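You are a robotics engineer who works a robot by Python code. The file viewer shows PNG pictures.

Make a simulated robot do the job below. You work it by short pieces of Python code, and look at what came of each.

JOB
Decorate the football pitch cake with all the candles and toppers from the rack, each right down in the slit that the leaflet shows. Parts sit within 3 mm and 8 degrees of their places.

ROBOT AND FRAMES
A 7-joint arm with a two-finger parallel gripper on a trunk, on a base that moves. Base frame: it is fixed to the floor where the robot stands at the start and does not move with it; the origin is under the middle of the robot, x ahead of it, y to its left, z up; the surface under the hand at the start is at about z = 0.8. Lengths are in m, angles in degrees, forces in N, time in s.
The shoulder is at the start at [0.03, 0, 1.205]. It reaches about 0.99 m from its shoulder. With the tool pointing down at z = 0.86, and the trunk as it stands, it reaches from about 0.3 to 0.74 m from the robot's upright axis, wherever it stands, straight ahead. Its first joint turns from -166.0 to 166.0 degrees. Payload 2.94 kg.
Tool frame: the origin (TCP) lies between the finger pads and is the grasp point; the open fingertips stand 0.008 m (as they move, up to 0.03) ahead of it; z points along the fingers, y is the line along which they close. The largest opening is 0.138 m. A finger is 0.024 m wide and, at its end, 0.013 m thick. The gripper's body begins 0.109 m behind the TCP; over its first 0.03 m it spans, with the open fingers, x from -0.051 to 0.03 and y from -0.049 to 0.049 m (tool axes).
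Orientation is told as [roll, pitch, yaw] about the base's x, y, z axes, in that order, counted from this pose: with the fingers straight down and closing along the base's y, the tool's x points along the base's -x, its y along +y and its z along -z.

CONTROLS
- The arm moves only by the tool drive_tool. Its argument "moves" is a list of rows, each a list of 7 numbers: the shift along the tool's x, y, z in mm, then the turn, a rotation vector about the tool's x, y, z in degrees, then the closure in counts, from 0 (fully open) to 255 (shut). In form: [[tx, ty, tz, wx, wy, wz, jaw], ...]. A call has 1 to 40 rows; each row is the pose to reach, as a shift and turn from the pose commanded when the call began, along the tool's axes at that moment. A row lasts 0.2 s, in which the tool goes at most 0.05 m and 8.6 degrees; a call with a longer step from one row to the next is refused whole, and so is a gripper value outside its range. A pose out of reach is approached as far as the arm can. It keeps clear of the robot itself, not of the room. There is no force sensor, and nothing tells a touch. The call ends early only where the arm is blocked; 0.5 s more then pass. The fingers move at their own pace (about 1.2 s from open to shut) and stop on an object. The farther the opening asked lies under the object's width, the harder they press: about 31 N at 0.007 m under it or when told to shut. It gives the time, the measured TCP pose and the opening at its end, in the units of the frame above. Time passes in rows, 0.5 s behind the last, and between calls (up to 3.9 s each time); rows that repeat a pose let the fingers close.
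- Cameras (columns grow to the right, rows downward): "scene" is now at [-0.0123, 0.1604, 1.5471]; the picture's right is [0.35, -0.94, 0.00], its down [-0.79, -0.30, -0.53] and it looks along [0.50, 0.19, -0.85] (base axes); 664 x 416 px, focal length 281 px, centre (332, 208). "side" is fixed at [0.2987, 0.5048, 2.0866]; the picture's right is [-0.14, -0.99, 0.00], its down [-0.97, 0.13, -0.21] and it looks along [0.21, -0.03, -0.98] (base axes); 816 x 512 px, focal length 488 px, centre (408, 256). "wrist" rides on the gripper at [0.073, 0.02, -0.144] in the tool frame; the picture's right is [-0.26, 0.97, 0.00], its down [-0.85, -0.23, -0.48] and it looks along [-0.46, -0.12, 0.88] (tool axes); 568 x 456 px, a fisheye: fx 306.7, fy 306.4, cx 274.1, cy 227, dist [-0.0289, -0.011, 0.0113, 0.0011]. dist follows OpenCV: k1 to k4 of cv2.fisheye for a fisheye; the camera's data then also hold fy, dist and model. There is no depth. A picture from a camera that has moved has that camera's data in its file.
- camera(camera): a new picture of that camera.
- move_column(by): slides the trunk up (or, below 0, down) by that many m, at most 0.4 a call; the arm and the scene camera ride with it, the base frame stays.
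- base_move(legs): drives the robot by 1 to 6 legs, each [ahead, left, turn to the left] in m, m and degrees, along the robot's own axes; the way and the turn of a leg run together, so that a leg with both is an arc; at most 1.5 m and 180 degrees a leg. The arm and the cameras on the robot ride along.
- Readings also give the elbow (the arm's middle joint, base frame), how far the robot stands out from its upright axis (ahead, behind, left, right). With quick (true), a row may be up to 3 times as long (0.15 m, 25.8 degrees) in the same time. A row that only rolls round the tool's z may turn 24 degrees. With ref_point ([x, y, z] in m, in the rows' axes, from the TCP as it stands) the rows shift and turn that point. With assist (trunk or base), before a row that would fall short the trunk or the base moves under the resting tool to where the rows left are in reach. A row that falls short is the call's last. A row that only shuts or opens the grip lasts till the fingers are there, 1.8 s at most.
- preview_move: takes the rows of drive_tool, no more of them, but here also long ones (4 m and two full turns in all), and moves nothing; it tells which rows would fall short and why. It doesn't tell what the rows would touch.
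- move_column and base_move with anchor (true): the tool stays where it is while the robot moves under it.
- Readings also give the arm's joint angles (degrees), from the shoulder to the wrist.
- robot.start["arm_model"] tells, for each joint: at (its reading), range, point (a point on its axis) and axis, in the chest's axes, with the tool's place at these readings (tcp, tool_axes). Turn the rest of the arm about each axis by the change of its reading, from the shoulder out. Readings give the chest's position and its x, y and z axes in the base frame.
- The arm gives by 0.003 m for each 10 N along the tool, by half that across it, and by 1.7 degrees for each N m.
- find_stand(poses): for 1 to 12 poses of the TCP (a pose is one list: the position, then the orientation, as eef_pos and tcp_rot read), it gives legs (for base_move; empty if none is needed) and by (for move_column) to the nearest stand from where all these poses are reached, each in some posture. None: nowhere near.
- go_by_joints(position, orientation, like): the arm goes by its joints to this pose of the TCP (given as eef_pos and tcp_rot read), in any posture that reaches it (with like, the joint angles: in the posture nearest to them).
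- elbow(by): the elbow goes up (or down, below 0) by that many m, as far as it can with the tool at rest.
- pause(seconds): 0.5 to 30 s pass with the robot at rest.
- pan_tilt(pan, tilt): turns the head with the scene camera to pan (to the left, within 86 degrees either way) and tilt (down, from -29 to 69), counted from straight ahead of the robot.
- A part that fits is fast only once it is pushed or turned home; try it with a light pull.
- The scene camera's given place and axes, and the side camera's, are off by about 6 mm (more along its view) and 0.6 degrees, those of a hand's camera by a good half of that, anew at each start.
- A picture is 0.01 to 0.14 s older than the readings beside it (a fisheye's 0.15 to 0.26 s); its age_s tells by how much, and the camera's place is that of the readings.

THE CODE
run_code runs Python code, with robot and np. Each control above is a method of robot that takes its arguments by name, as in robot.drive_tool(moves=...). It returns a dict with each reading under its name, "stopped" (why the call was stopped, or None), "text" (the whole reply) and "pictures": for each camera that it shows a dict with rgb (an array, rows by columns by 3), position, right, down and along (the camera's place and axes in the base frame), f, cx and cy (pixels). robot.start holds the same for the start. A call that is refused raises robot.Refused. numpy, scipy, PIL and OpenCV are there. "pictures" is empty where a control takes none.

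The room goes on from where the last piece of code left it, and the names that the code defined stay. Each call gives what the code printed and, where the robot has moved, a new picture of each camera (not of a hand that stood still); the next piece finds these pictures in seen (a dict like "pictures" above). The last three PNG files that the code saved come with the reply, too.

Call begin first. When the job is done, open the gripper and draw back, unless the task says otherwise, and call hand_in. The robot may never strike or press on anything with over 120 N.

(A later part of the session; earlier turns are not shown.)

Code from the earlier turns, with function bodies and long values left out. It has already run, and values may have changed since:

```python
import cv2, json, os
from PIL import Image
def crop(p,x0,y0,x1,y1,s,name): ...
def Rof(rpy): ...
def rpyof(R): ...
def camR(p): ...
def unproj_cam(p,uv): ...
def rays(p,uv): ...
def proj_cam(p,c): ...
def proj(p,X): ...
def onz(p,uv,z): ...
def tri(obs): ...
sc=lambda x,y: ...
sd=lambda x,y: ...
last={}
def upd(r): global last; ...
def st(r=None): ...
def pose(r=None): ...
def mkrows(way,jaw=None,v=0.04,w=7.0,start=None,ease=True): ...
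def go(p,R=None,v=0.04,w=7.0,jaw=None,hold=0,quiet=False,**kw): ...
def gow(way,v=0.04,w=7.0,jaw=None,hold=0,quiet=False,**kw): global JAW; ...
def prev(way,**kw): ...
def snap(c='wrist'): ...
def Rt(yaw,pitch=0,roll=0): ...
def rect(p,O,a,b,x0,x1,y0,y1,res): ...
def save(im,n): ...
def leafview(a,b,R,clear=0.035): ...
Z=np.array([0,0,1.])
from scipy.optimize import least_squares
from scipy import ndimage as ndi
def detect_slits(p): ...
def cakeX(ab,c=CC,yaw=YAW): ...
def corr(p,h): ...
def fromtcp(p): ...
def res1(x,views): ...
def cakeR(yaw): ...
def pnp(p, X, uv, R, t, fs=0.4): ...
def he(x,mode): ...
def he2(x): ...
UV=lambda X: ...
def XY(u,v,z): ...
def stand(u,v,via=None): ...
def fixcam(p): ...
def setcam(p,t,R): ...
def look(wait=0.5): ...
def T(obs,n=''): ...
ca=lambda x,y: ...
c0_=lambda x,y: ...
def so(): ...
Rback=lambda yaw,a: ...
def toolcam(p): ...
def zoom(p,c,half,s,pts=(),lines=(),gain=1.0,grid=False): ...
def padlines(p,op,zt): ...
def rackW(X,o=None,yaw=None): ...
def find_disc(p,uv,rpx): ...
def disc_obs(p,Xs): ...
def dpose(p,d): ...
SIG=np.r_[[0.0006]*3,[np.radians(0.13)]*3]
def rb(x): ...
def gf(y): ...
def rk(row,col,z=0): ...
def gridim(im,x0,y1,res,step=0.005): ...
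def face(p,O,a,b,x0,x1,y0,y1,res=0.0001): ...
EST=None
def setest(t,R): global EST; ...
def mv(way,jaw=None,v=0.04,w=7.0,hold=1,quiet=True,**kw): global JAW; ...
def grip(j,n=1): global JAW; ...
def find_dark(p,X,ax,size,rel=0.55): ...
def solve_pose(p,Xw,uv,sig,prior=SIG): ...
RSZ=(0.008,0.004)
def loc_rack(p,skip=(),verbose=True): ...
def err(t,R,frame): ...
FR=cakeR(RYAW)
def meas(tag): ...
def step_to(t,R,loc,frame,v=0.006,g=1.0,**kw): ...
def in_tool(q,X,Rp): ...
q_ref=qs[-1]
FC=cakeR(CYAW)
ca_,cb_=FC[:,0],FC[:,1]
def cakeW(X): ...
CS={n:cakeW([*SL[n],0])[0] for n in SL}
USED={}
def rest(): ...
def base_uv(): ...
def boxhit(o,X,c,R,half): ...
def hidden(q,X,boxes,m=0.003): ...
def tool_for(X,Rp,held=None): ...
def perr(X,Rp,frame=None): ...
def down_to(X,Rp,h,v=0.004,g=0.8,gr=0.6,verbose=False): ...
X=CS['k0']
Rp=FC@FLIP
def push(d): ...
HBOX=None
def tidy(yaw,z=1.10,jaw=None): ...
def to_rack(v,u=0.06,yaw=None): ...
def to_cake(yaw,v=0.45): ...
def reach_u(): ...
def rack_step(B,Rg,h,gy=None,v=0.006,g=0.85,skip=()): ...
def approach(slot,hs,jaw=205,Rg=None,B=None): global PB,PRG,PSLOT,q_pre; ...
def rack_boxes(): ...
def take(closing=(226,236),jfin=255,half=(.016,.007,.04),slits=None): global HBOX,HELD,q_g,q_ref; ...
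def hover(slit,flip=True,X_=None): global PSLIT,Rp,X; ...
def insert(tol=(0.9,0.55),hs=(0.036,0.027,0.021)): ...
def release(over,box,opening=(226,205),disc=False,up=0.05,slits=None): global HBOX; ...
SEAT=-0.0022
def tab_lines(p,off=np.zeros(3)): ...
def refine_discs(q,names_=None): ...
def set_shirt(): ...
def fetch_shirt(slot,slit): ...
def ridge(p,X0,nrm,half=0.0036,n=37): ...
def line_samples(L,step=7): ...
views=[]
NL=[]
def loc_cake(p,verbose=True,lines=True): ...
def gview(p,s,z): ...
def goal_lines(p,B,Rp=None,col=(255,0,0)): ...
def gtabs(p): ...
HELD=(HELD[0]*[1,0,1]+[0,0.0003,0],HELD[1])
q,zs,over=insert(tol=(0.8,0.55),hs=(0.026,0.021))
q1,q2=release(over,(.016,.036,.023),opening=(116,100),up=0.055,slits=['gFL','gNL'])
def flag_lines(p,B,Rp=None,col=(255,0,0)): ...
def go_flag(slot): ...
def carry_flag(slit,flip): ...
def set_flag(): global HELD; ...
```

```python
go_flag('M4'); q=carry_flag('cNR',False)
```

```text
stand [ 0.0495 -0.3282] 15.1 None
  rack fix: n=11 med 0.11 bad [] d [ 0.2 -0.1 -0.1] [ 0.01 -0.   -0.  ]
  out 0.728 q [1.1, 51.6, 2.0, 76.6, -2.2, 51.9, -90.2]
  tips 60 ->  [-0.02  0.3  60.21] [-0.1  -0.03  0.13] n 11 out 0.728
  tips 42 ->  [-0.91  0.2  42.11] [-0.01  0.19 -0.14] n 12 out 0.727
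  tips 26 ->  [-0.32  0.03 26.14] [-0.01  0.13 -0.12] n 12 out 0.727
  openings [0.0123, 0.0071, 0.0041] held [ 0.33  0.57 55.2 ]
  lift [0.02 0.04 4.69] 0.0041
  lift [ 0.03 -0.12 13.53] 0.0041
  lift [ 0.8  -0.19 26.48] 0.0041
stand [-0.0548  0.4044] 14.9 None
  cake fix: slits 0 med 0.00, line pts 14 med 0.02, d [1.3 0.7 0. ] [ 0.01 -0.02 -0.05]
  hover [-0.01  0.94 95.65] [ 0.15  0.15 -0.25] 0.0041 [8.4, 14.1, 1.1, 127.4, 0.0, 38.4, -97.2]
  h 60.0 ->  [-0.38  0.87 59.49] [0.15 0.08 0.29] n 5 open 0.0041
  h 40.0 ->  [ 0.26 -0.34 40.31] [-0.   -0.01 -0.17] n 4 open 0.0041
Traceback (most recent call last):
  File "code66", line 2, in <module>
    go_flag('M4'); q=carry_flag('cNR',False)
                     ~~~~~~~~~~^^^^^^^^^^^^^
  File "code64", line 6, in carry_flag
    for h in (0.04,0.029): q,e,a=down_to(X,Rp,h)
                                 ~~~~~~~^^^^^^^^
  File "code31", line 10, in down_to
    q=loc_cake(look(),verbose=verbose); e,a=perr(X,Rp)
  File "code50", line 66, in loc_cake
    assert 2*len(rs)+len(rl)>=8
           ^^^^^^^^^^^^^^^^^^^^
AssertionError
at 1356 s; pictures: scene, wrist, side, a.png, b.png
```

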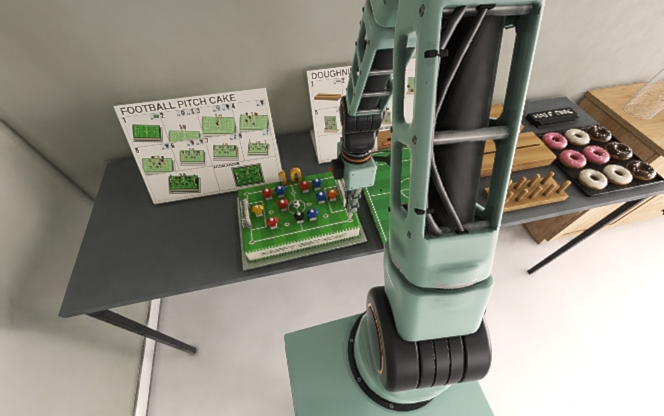

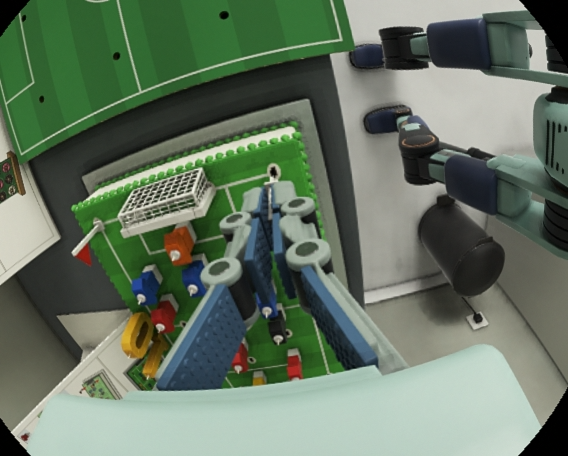

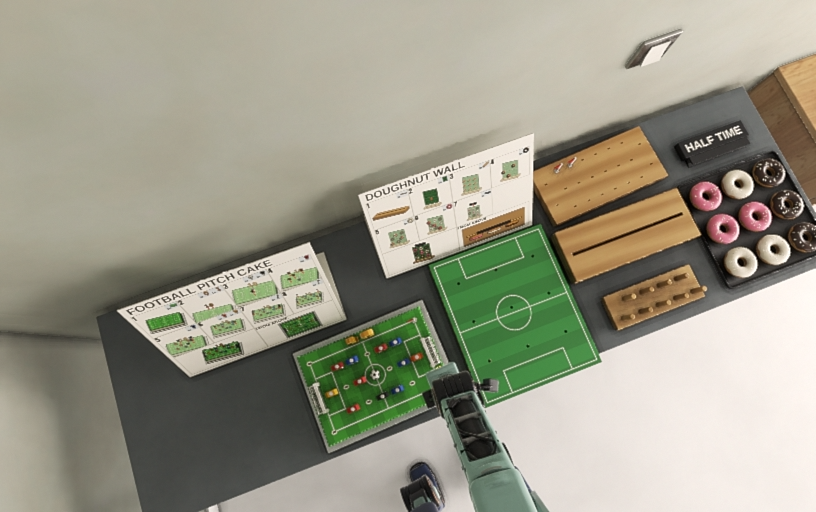

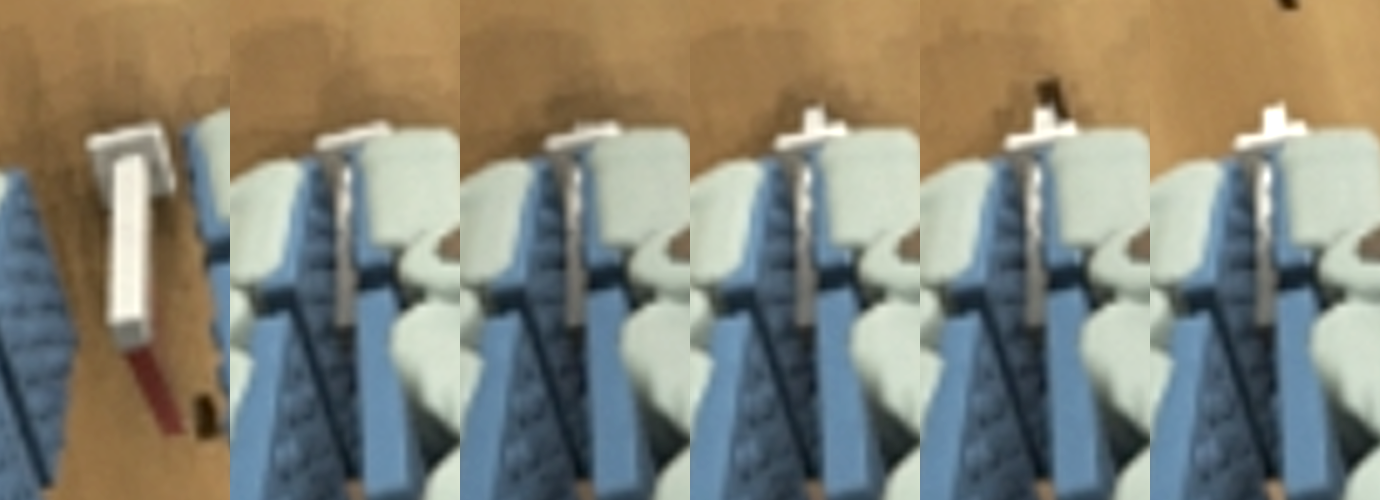

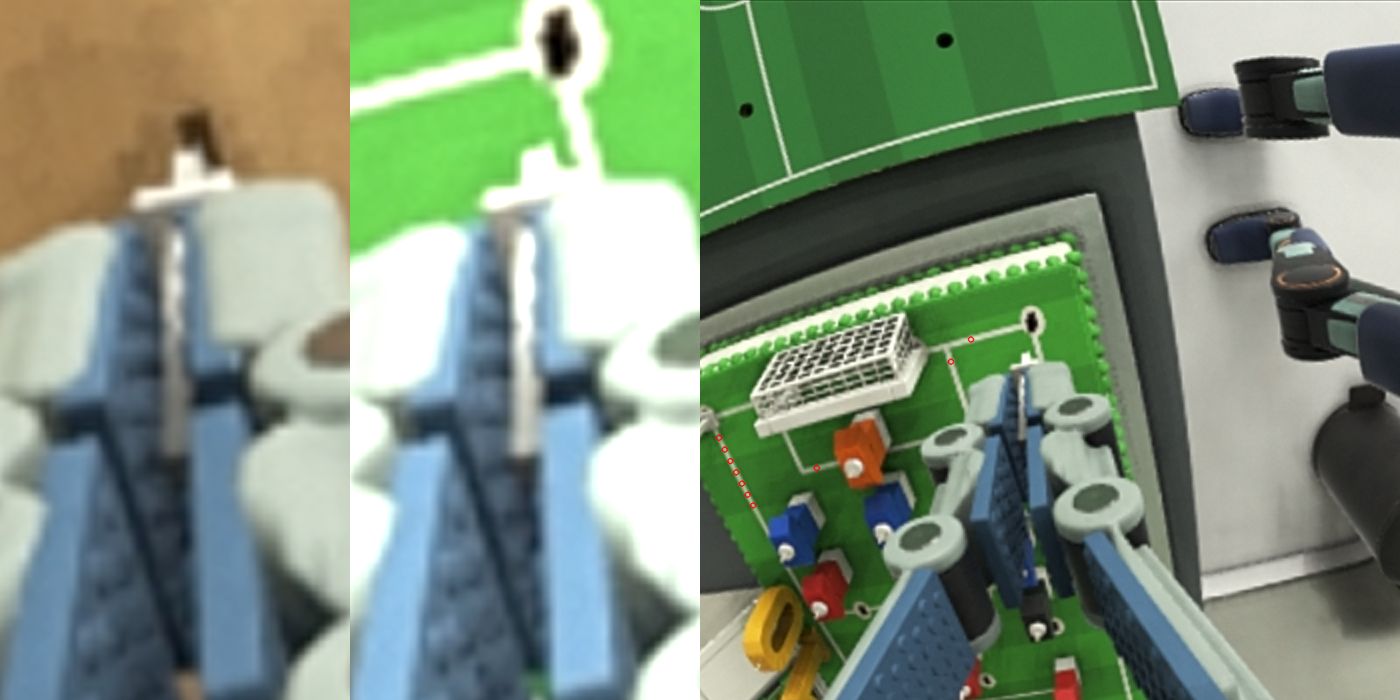

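```python
def edge(p,X0,nrm,half=0.0020,n=31):
    s=np.linspace(-half,half,n); uv=proj(p,X0+s[:,None]*nrm)
    if uv.min()<2 or uv[:,0].max()>565 or uv[:,1].max()>453: return None
    if 'sp' not in p: p['sp']=[ndi.spline_filter(p['rgb'][...,c].astype(float),3) for c in range(3)]
    r,g,b=[ndi.map_coordinates(p['sp'][c],[uv[:,1],uv[:,0]],order=3,prefilter=False) for c in range(3)]
    v=(r+b)/2
    if not (g[-3:]>1.4*r[-3:]).all() or not (g[-3:]>1.5*b[-3:]).all(): return None
    i=v.argmax(); lo=v[-4:].mean(); hi=v[i]
    if hi-lo<50 or g[i]>1.15*r[i] or i>n-8: return None
    m=(hi+lo)/2; j=i+np.argmax(v[i:]<m)
    return s[j-1]+(s[j]-s[j-1])*(v[j-1]-m)/(v[j-1]-v[j])
def ring_samples(n,ax=(0.0073,0.0053)):
    out=[]
    for th in np.radians(np.arange(0,360,20)):
        e=np.array([ax[0]*np.cos(th),ax[1]*np.sin(th)]); nr=e/np.array(ax)**2; nr/=np.linalg.norm(nr)
        out.append((CS[n]+FC[:,:2]@e,FC[:,:2]@nr))
    return out
RINGS={}
for n in ['cNR','cFL','cNL','N2','N-1','M1','M-2','F0']:
    rs=ring_samples(n); o=[]
    for X0,nr in rs:
        c=[edge(v,X0,nr) for v in views]; c=[x for x in c if x is not None]
        o.append((len(c),np.median(c) if c else 0,np.std(c) if c else 0))
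    RINGS[n]=[(X0+nr*m,nr) for (X0,nr),(k,m,sd) in zip(rs,o) if k>=5 and sd<0.0003]
    print(n,len(RINGS[n]),[round(m*1000,1) for k,m,sd in o if k>=5])
LS=[s_ for L in NL for s_ in line_samples(L,step=3.5)]
def loc_cake(p,verbose=True):
    q=p; prior=SIG*[2,2,1.5,1,1,1.5]; d=np.zeros(6)
    p['sp']=[ndi.spline_filter(p['rgb'][...,c].astype(float),3) for c in range(3)]
    for it in range(3):
        boxes=list(USED.values())
        if HBOX is not None:
            t,R=q['tool']; boxes=boxes+[(t+R@HBOX[0],R,HBOX[1])]
        Xw=[];uv=[];nm=[]
        for n,X_ in CS.items():
            if n in USED or hidden(q,X_,boxes,m=0.001): continue
            f=find_dark(q,X_,np.array([ca_,cb_]),RSZ)
            if f and f[2]>0.85: Xw.append(X_);uv.append(f[:2]);nm.append(n)
        Xw=np.array(Xw).reshape(-1,3); uv=np.array(uv).reshape(-1,2)
        LX=[];LU=[];LN=[]
        for fn,S_ in ((ridge,LS),(edge,[s_ for n in RINGS if n not in USED for s_ in RINGS[n]])):
          for X0,nr in S_:
            if hidden(q,X0,list(USED.values()),m=-0.003): continue
            c=fn(q,X0,nr)
            if c is None: continue
            u0,u1=proj(q,[X0+c*nr,X0+c*nr+np.cross(nr,Z)*0.001]); tg=(u1-u0)/np.linalg.norm(u1-u0)
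            LX.append(X0);LU.append(u0);LN.append([-tg[1],tg[0]])
        LX=np.array(LX).reshape(-1,3);LU=np.array(LU).reshape(-1,2);LN=np.array(LN).reshape(-1,2)
        def f(d):
            c=dpose(p,d); o=[d/prior]
            if len(Xw): o.append(((proj(c,Xw)-uv)/0.2).ravel())
            if len(LX): o.append(((proj(c,LX)-LU)*LN).sum(1)/0.35)
            return np.concatenate(o)
        s_=least_squares(f,d,x_scale=1e-3,loss='soft_l1'); s_=least_squares(f,s_.x,x_scale=1e-3,loss='cauchy',f_scale=1.5); d=s_.x; q=dpose(p,d)
    rs=np.linalg.norm(s_.fun[6:6+2*len(Xw)].reshape(-1,2),axis=1)*.2; rl=s_.fun[6+2*len(Xw):]*.35
    if verbose: print('  cake fix: slits %d med %.2f, edge pts %d med %.2f, d'%(len(rs),np.median(rs) if len(rs) else 0,len(rl),np.median(abs(rl)) if len(rl) else 0),(d[:3]*1000).round(1),np.degrees(d[3:]).round(2))
    assert 2*len(rs)+len(rl)>=12
    q['uv']=np.vstack([uv,LU]); q['nm']=nm+['l']*(len(rl)//2); setest(*q['tool']); return q
q=loc_cake(look()); print(perr(X,Rp))
sl=proj(q,X+np.array([[1,1],[1,-1],[-1,-1],[-1,1],[1,1]])*[.004,.002]@np.array([ca_,cb_]))
save(np.hstack([zoom(q,(200,250),(140,120),4,pts=[(q['uv'],(255,0,0))]),zoom(q,(272,195),(22,40),12,lines=tab_lines(q)+[(sl,(0,0,255))],gain=1.0)]),'a.png')
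```

```text
cNR 14 [np.float64(0.3), np.float64(-0.2), np.float64(-0.5), np.float64(-0.7), np.float64(-0.7), np.float64(-0.4), np.float64(-0.1), np.float64(-0.1), np.float64(0.1), np.float64(0.4), np.float64(0.5), np.float64(0.6), np.float64(0.6), np.float64(0.5)]
cFL 14 [np.float64(-0.2), np.float64(-0.1), np.float64(0.3), np.float64(0.5), np.float64(0.6), np.float64(0.7), np.float64(0.7), np.float64(0.5), np.float64(0.2), np.float64(-0.3), np.float64(-0.6), np.float64(-0.9), np.float64(-0.8), np.float64(0.1)]
cNL 15 [np.float64(-0.0), np.float64(-1.0), np.float64(-0.7), np.float64(-0.7), np.float64(-0.5), np.float64(-0.1), np.float64(0.1), np.float64(0.5), np.float64(0.8), np.float64(0.6), np.float64(0.5), np.float64(0.4), np.float64(0.2), np.float64(-0.1), np.float64(-0.2)]
N2 17 [np.float64(-0.1), np.float64(-0.4), np.float64(-0.5), np.float64(-0.7), np.float64(-0.7), np.float64(-0.7), np.float64(-0.8), np.float64(-0.7), np.float64(-0.7), np.float64(-0.5), np.float64(-0.3), np.float64(-0.0), np.float64(0.1), np.float64(0.2), np.float64(0.3), np.float64(0.3), np.float64(0.3), np.float64(0.1)]
N-1 18 [np.float64(-0.5), np.float64(-0.7), np.float64(-0.7), np.float64(-0.8), np.float64(-0.7), np.float64(-0.7), np.float64(-0.6), np.float64(-0.6), np.float64(-0.4), np.float64(-0.1), np.float64(0.1), np.float64(0.2), np.float64(0.2), np.float64(0.2), np.float64(0.2), np.float64(0.1), np.float64(-0.0), np.float64(-0.2)]
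M1 18 [np.float64(-0.2), np.float64(-0.2), np.float64(-0.2), np.float64(-0.3), np.float64(-0.3), np.float64(-0.3), np.float64(-0.3), np.float64(-0.3), np.float64(-0.4), np.float64(-0.4), np.float64(-0.4), np.float64(-0.4), np.float64(-0.3), np.float64(-0.3), np.float64(-0.2), np.float64(-0.3), np.float64(-0.2), np.float64(-0.2)]
M-2 18 [np.float64(-0.6), np.float64(-0.5), np.float64(-0.4), np.float64(-0.4), np.float64(-0.4), np.float64(-0.2), np.float64(-0.1), np.float64(-0.0), np.float64(-0.1), np.float64(-0.0), np.float64(-0.0), np.float64(-0.1), np.float64(-0.2), np.float64(-0.2), np.float64(-0.3), np.float64(-0.4), np.float64(-0.4), np.float64(-0.5)]
F0 16 [np.float64(-0.4), np.float64(-0.1), np.float64(0.0), np.float64(0.2), np.float64(0.3), np.float64(0.2), np.float64(0.1), np.float64(-0.0), np.float64(-0.3), np.float64(-0.6), np.float64(-0.6), np.float64(-0.7), np.float64(-0.6), np.float64(-0.7), np.float64(-0.7), np.float64(-0.7)]
  cake fix: slits 0 med 0.00, edge pts 46 med 0.03, d [1.6 0.3 0.6] [ 0.02 -0.05  0.03]
(array([-0.5348,  0.0608, 28.8673]), array([-0.0379, -0.03  , -0.1597]))
at 1357 s; pictures: scene, wrist, side, a.png
```

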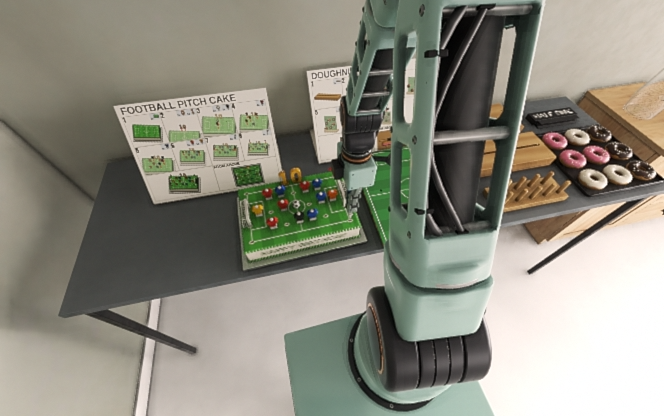

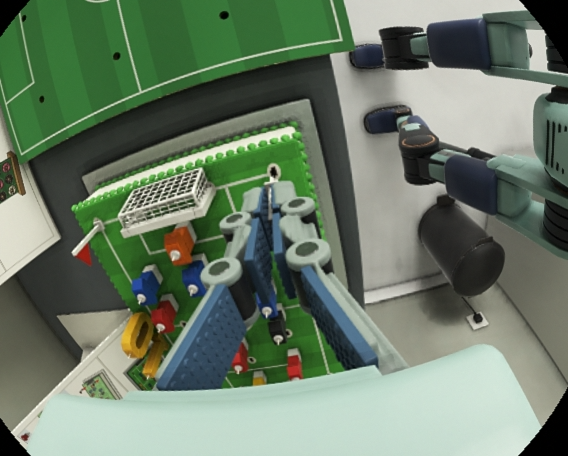

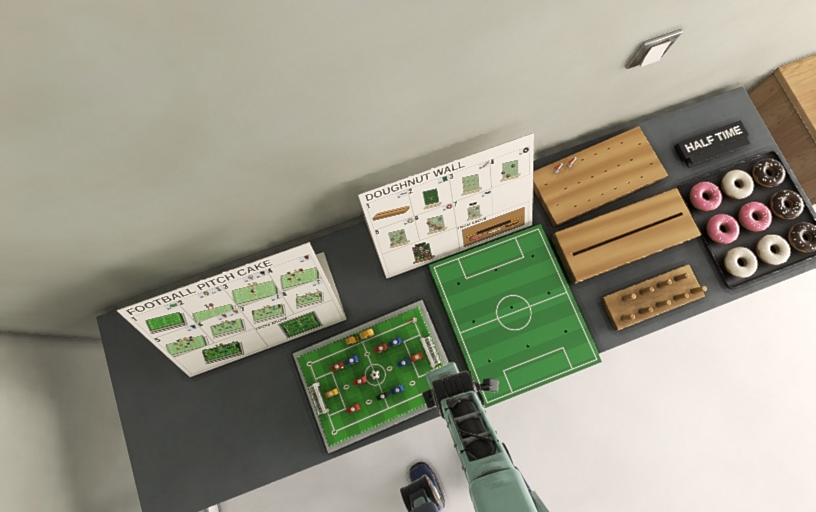

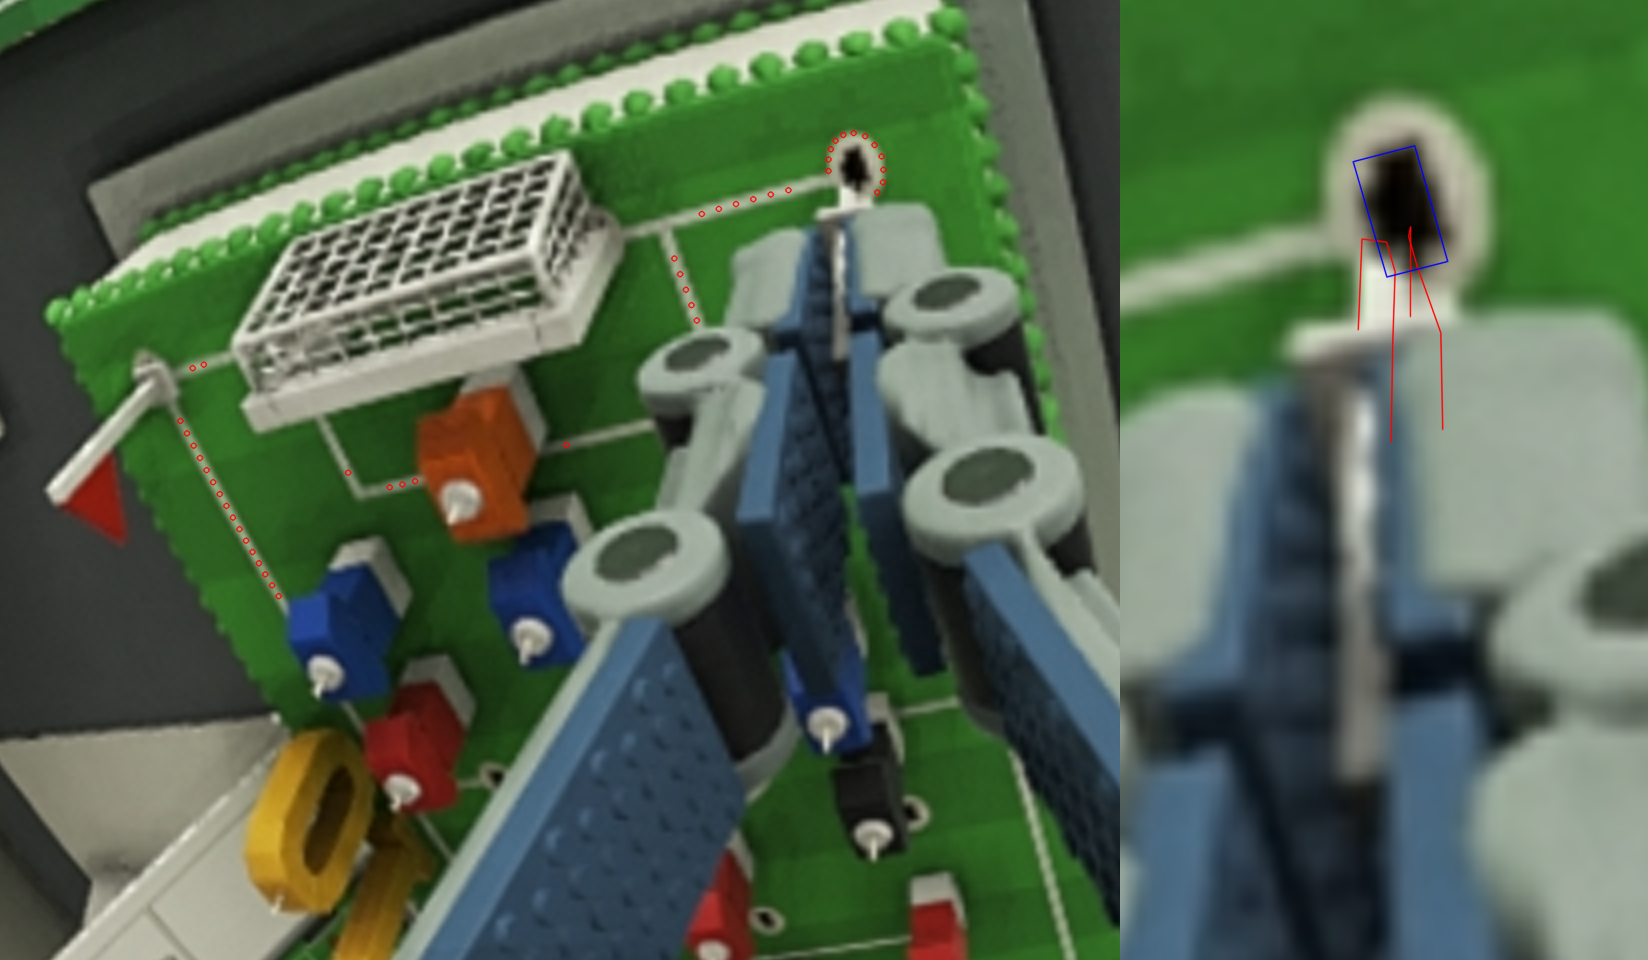

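```python
X=X-cb_*0.00015
set_flag()
go_flag('F1')
```

```text
h 26.0 ->  [ 0.91  0.22 26.47] [-0.05 -0.05 -0.17] n 22 open 0.0041
  h 21.0 ->  [-0.54  0.57 20.9 ] [-0.08 -0.09  0.36] n 21 open 0.0041
  h 26.0 ->  [ 0.18 -0.64 26.24] [-0.06 -0.08  0.36] n 23 open 0.0041
  h 21.0 ->  [ 0.07 -0.66 20.92] [-0.05 -0.07 -0.18] n 21 open 0.0041
  h 26.0 ->  [-0.51  0.65 24.9 ] [ 0.03 -0.05 -0.15] n 22 open 0.0041
  h 21.0 ->  [ 0.5   0.29 21.04] [-0.03 -0.1  -0.18] n 21 open 0.0041
  h 14.0 ->  [-0.66  0.01 14.53] [ 0.02 -0.04 -0.13] n 19 open 0.0041
  h 8.0 ->  [-0.46  0.33  7.97] [ 0.1   0.19 -0.14] n 18 open 0.0041
  h 2.0 ->  [0.19 0.48 2.53] [ 0.08  0.25 -0.11] n 16 open 0.0041
  push 5.7 ->  [-0.02  0.3  -2.2 ] [0.32 0.12 0.35] 0.0041
  push 1.5 ->  [ 0.03  0.31 -2.03] [0.11 0.16 0.42] 0.0041
  seat -2.03 over 3.2
  open [-0.19  0.41 -1.91]
  cake fix: slits 0 med 0.00, edge pts 35 med 0.03, d [ 1.9  1.4 -0. ] [ 0.02 -0.01 -0.04]
stand [ 0.055  -0.2605] 14.9 None
  rack fix: n=11 med 0.15 bad [] d [-0.8 -1.2  0.4] [-0.03  0.02  0.07]
  out 0.779 q [-2.1, 59.8, 5.5, 60.2, -5.3, 60.4, -83.9]
  tips 60 ->  [-0.38  0.16 60.75] [ 0.11 -0.    0.2 ] n 11 out 0.779
  tips 42 ->  [-0.5   0.12 42.  ] [ 0.02 -0.03  0.21] n 11 out 0.778
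  tips 26 ->  [ 0.06  0.17 25.95] [-0.    0.03  0.21] n 10 out 0.779
at 1395 s; pictures: scene, wrist, side, b.png, a.png
```

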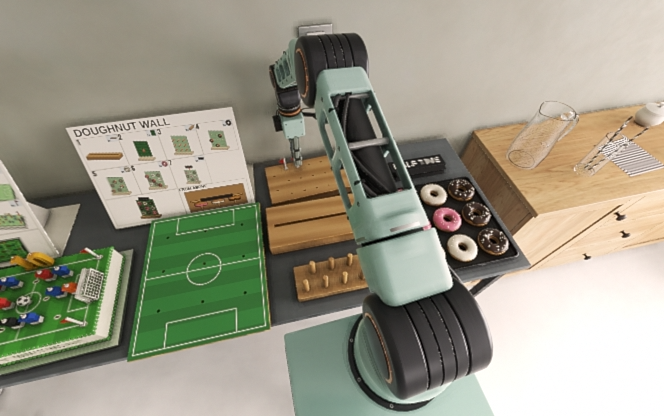

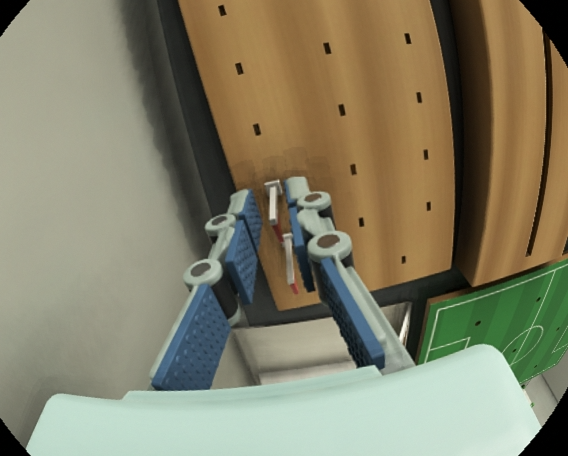

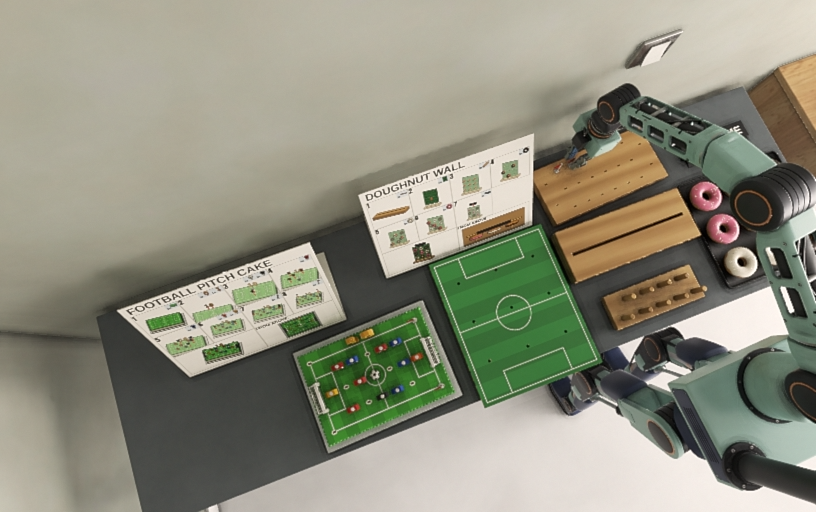

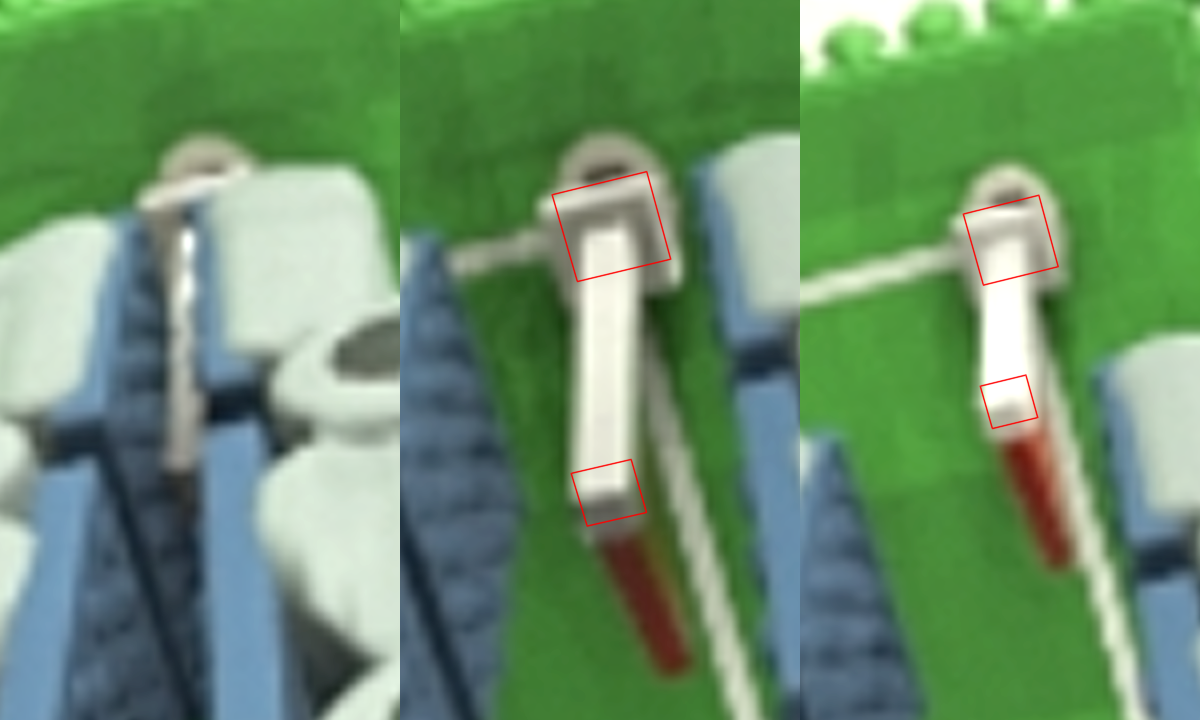

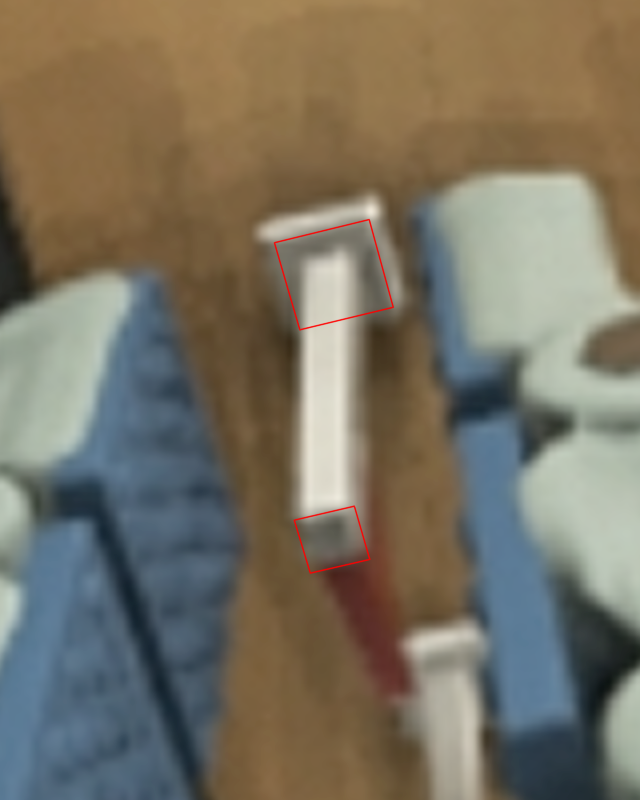

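```python
q=carry_flag('cFL',True)
```

```text
openings [0.0119, 0.0062, 0.004] held [-0.07  0.71 54.86]
  lift [-0.04  0.09  5.12] 0.004
  lift [ 0.06 -0.18 13.96] 0.004
  lift [ 0.16  0.3  25.82] 0.004
stand [-0.0561  0.4775] 14.6 None
  cake fix: slits 1 med 0.19, edge pts 123 med 0.06, d [-0.5 -1.8  0.1] [-0.04 -0.    0.06]
  hover [ 0.73 -0.66 94.16] [-0.09  0.11  0.08] 0.004 [-27.5, 39.4, -16.7, 87.1, 12.9, 55.4, 97.1]
  h 60.0 ->  [-0.19 -0.04 60.37] [-0.05  0.07  0.1 ] n 49 open 0.004
  h 40.0 ->  [-0.   -0.69 40.15] [-0.08  0.11  0.09] n 45 open 0.004
  h 29.0 ->  [ 0.07  0.06 28.5 ] [-0.1   0.07  0.09] n 39 open 0.004
at 1427 s; pictures: scene, wrist, side, a.png, b.png, c.png
```

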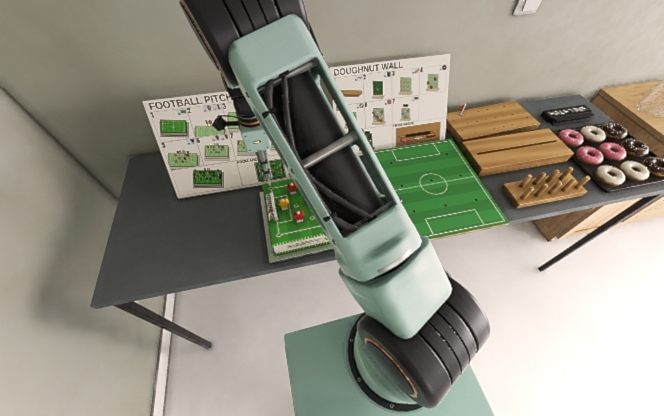

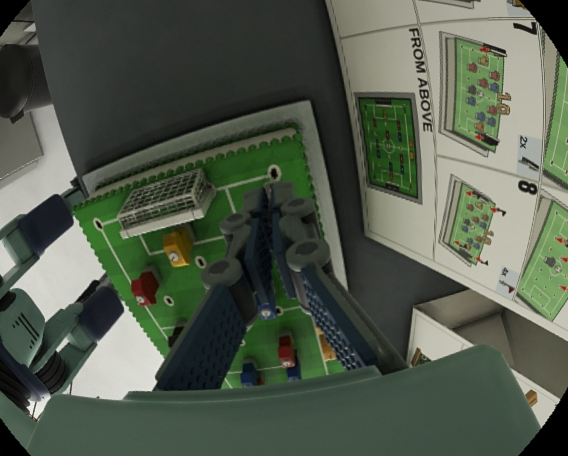

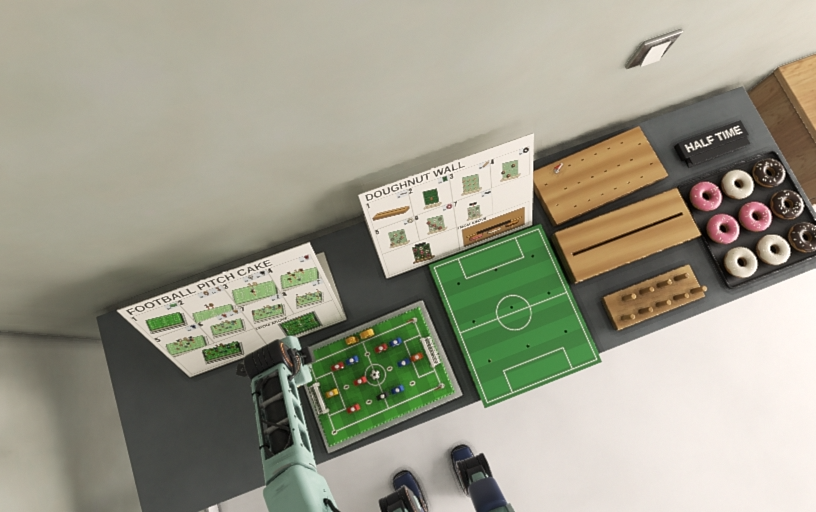

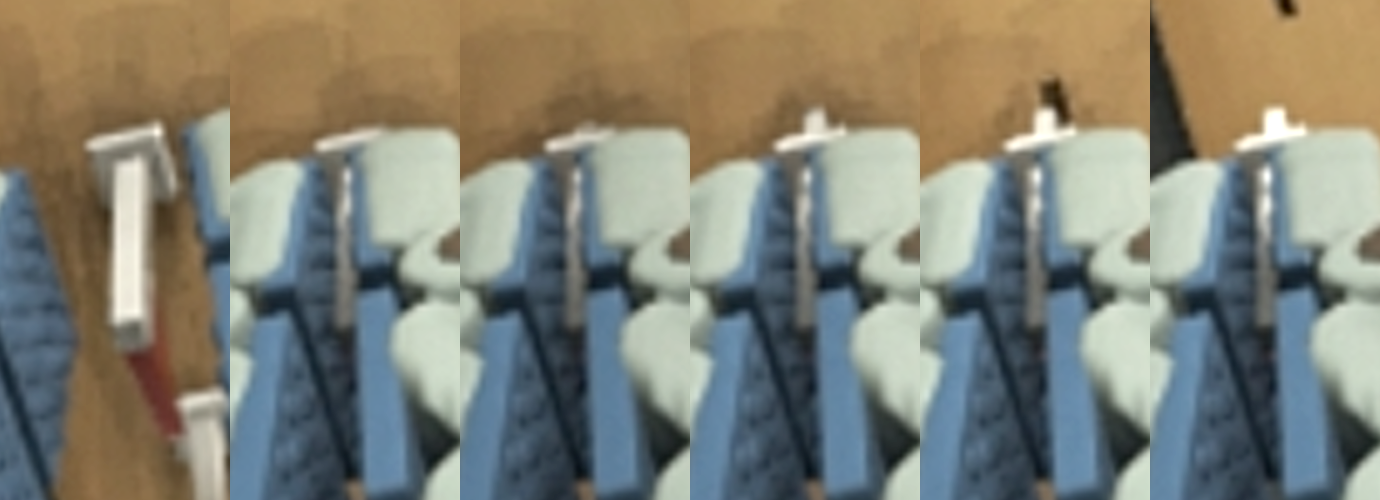

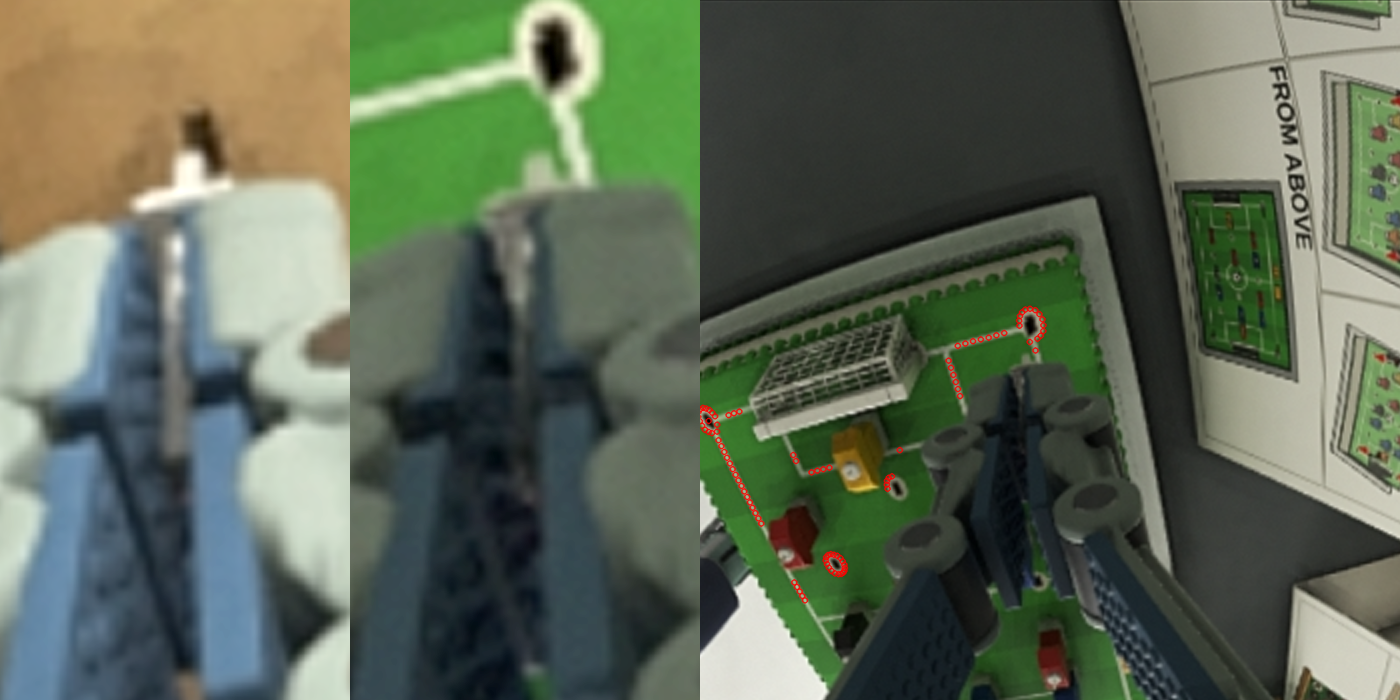

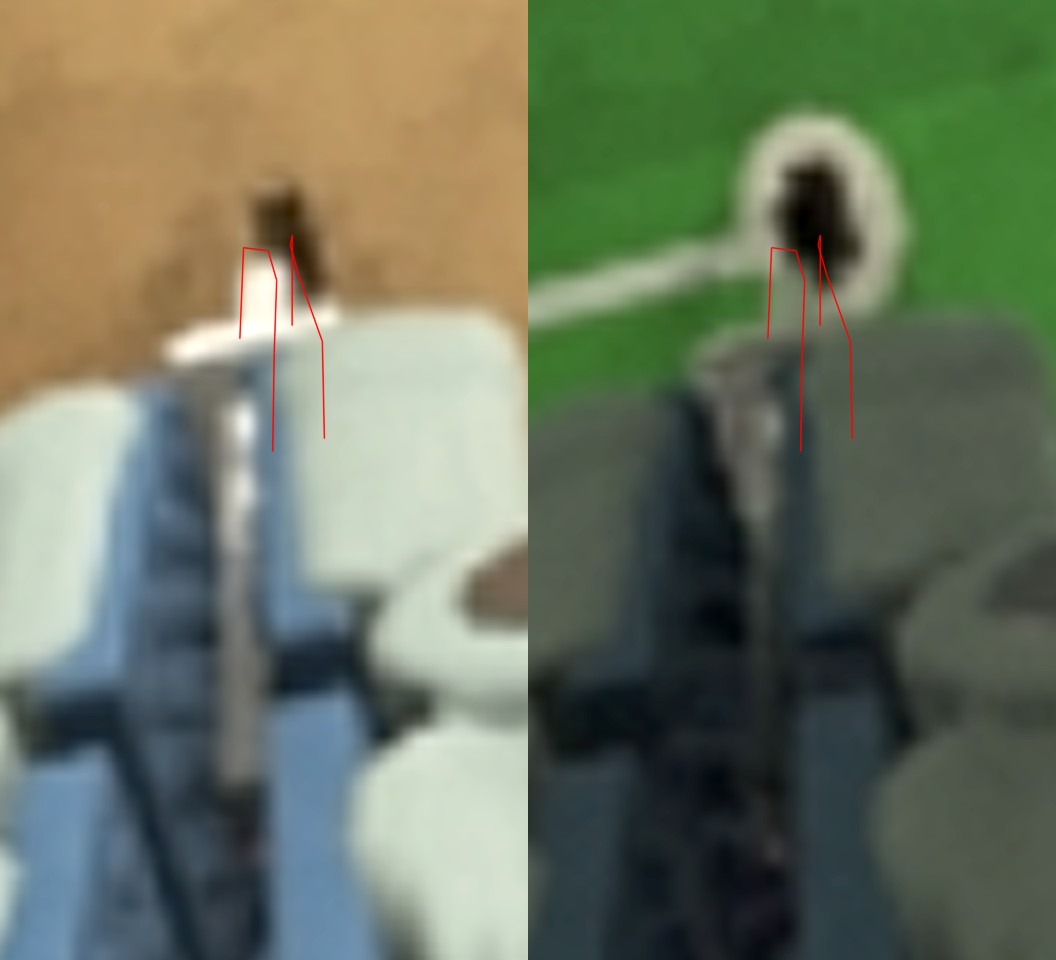

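```python
set_flag(); os.replace('b.png','d.png')
go_flag('F0'); q=carry_flag('cNL',True)
Image.open('d.png').save('e.png')
```

```text
h 26.0 ->  [ 0.35  0.02 25.98] [ 0.38 -0.03 -0.39] n 37 open 0.004
  h 21.0 ->  [ 0.5  -0.05 21.28] [-0.18 -0.41  0.11] n 36 open 0.004
  h 14.0 ->  [ 0.07  0.29 14.01] [-0.02 -0.18  0.09] n 31 open 0.004
  h 8.0 ->  [ 0.21 -0.12  8.22] [-0.18 -0.2   0.1 ] n 28 open 0.004
  h 2.0 ->  [ 0.01 -0.13  1.96] [-0.15 -0.28  0.08] n 27 open 0.004
  push 5.2 ->  [-0.01 -0.18 -1.87] [-0.12 -0.14  0.1 ] 0.004
  push 1.5 ->  [-0.11 -0.28 -1.81] [-0.08 -0.01  0.06] 0.004
  seat -1.81 over 2.9
  open [ 0.26  0.12 -2.61]
!! off [-0.7 -4.4  1.1] None
  cake fix: slits 1 med 0.21, edge pts 57 med 0.06, d [-0.  -2.9  0.2] [-0.07 -0.04 -0.09]
stand [ 0.0662 -0.2471] 15.3 None
  rack fix: n=9 med 0.12 bad [] d [-0.3 -0.6  0.3] [-0.02  0.   -0.02]
  out 0.781 q [-3.0, 58.6, 8.2, 63.0, -8.1, 58.9, -79.7]
  tips 60 ->  [ 0.34 -0.65 60.67] [ 0.01 -0.07  0.1 ] n 9 out 0.782
  tips 42 ->  [-0.09  0.6  41.86] [ 0.02 -0.03  0.08] n 9 out 0.783
  tips 26 ->  [-0.27 -0.53 25.74] [0.02 0.   0.11] n 8 out 0.782
  openings [0.0121, 0.0059, 0.0039] held [ 0.23  0.04 54.79]
  lift [0.03 0.08 5.01] 0.0039
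  lift [ 0.13  0.13 13.85] 0.0039
  lift [ 0.06  0.29 25.94] 0.0039
stand [-0.0644  0.4702] 15.4 None
  cake fix: slits 1 med 0.08, edge pts 141 med 0.06, d [ 0.9 -1.2 -0.7] [-0.03  0.11 -0.04]
  hover [ 1.69  0.47 94.06] [-0.09  0.07 -0.13] 0.0039 [-34.9, 19.1, -13.8, 120.8, 7.0, 40.8, 106.8]
  h 60.0 ->  [ 1.39  0.14 59.6 ] [-0.01  0.11 -0.09] n 63 open 0.0039
  h 40.0 ->  [-0.27 -0.04 41.2 ] [-0.    0.11 -0.11] n 54 open 0.0039
!! off [ 2.6 -3.  -0.4] None
  h 29.0 ->  [-0.41  0.   29.23] [-0.02  0.09 -0.09] n 54 open 0.0039
at 1498 s; pictures: scene, wrist, side, b.png, c.png, e.png
```

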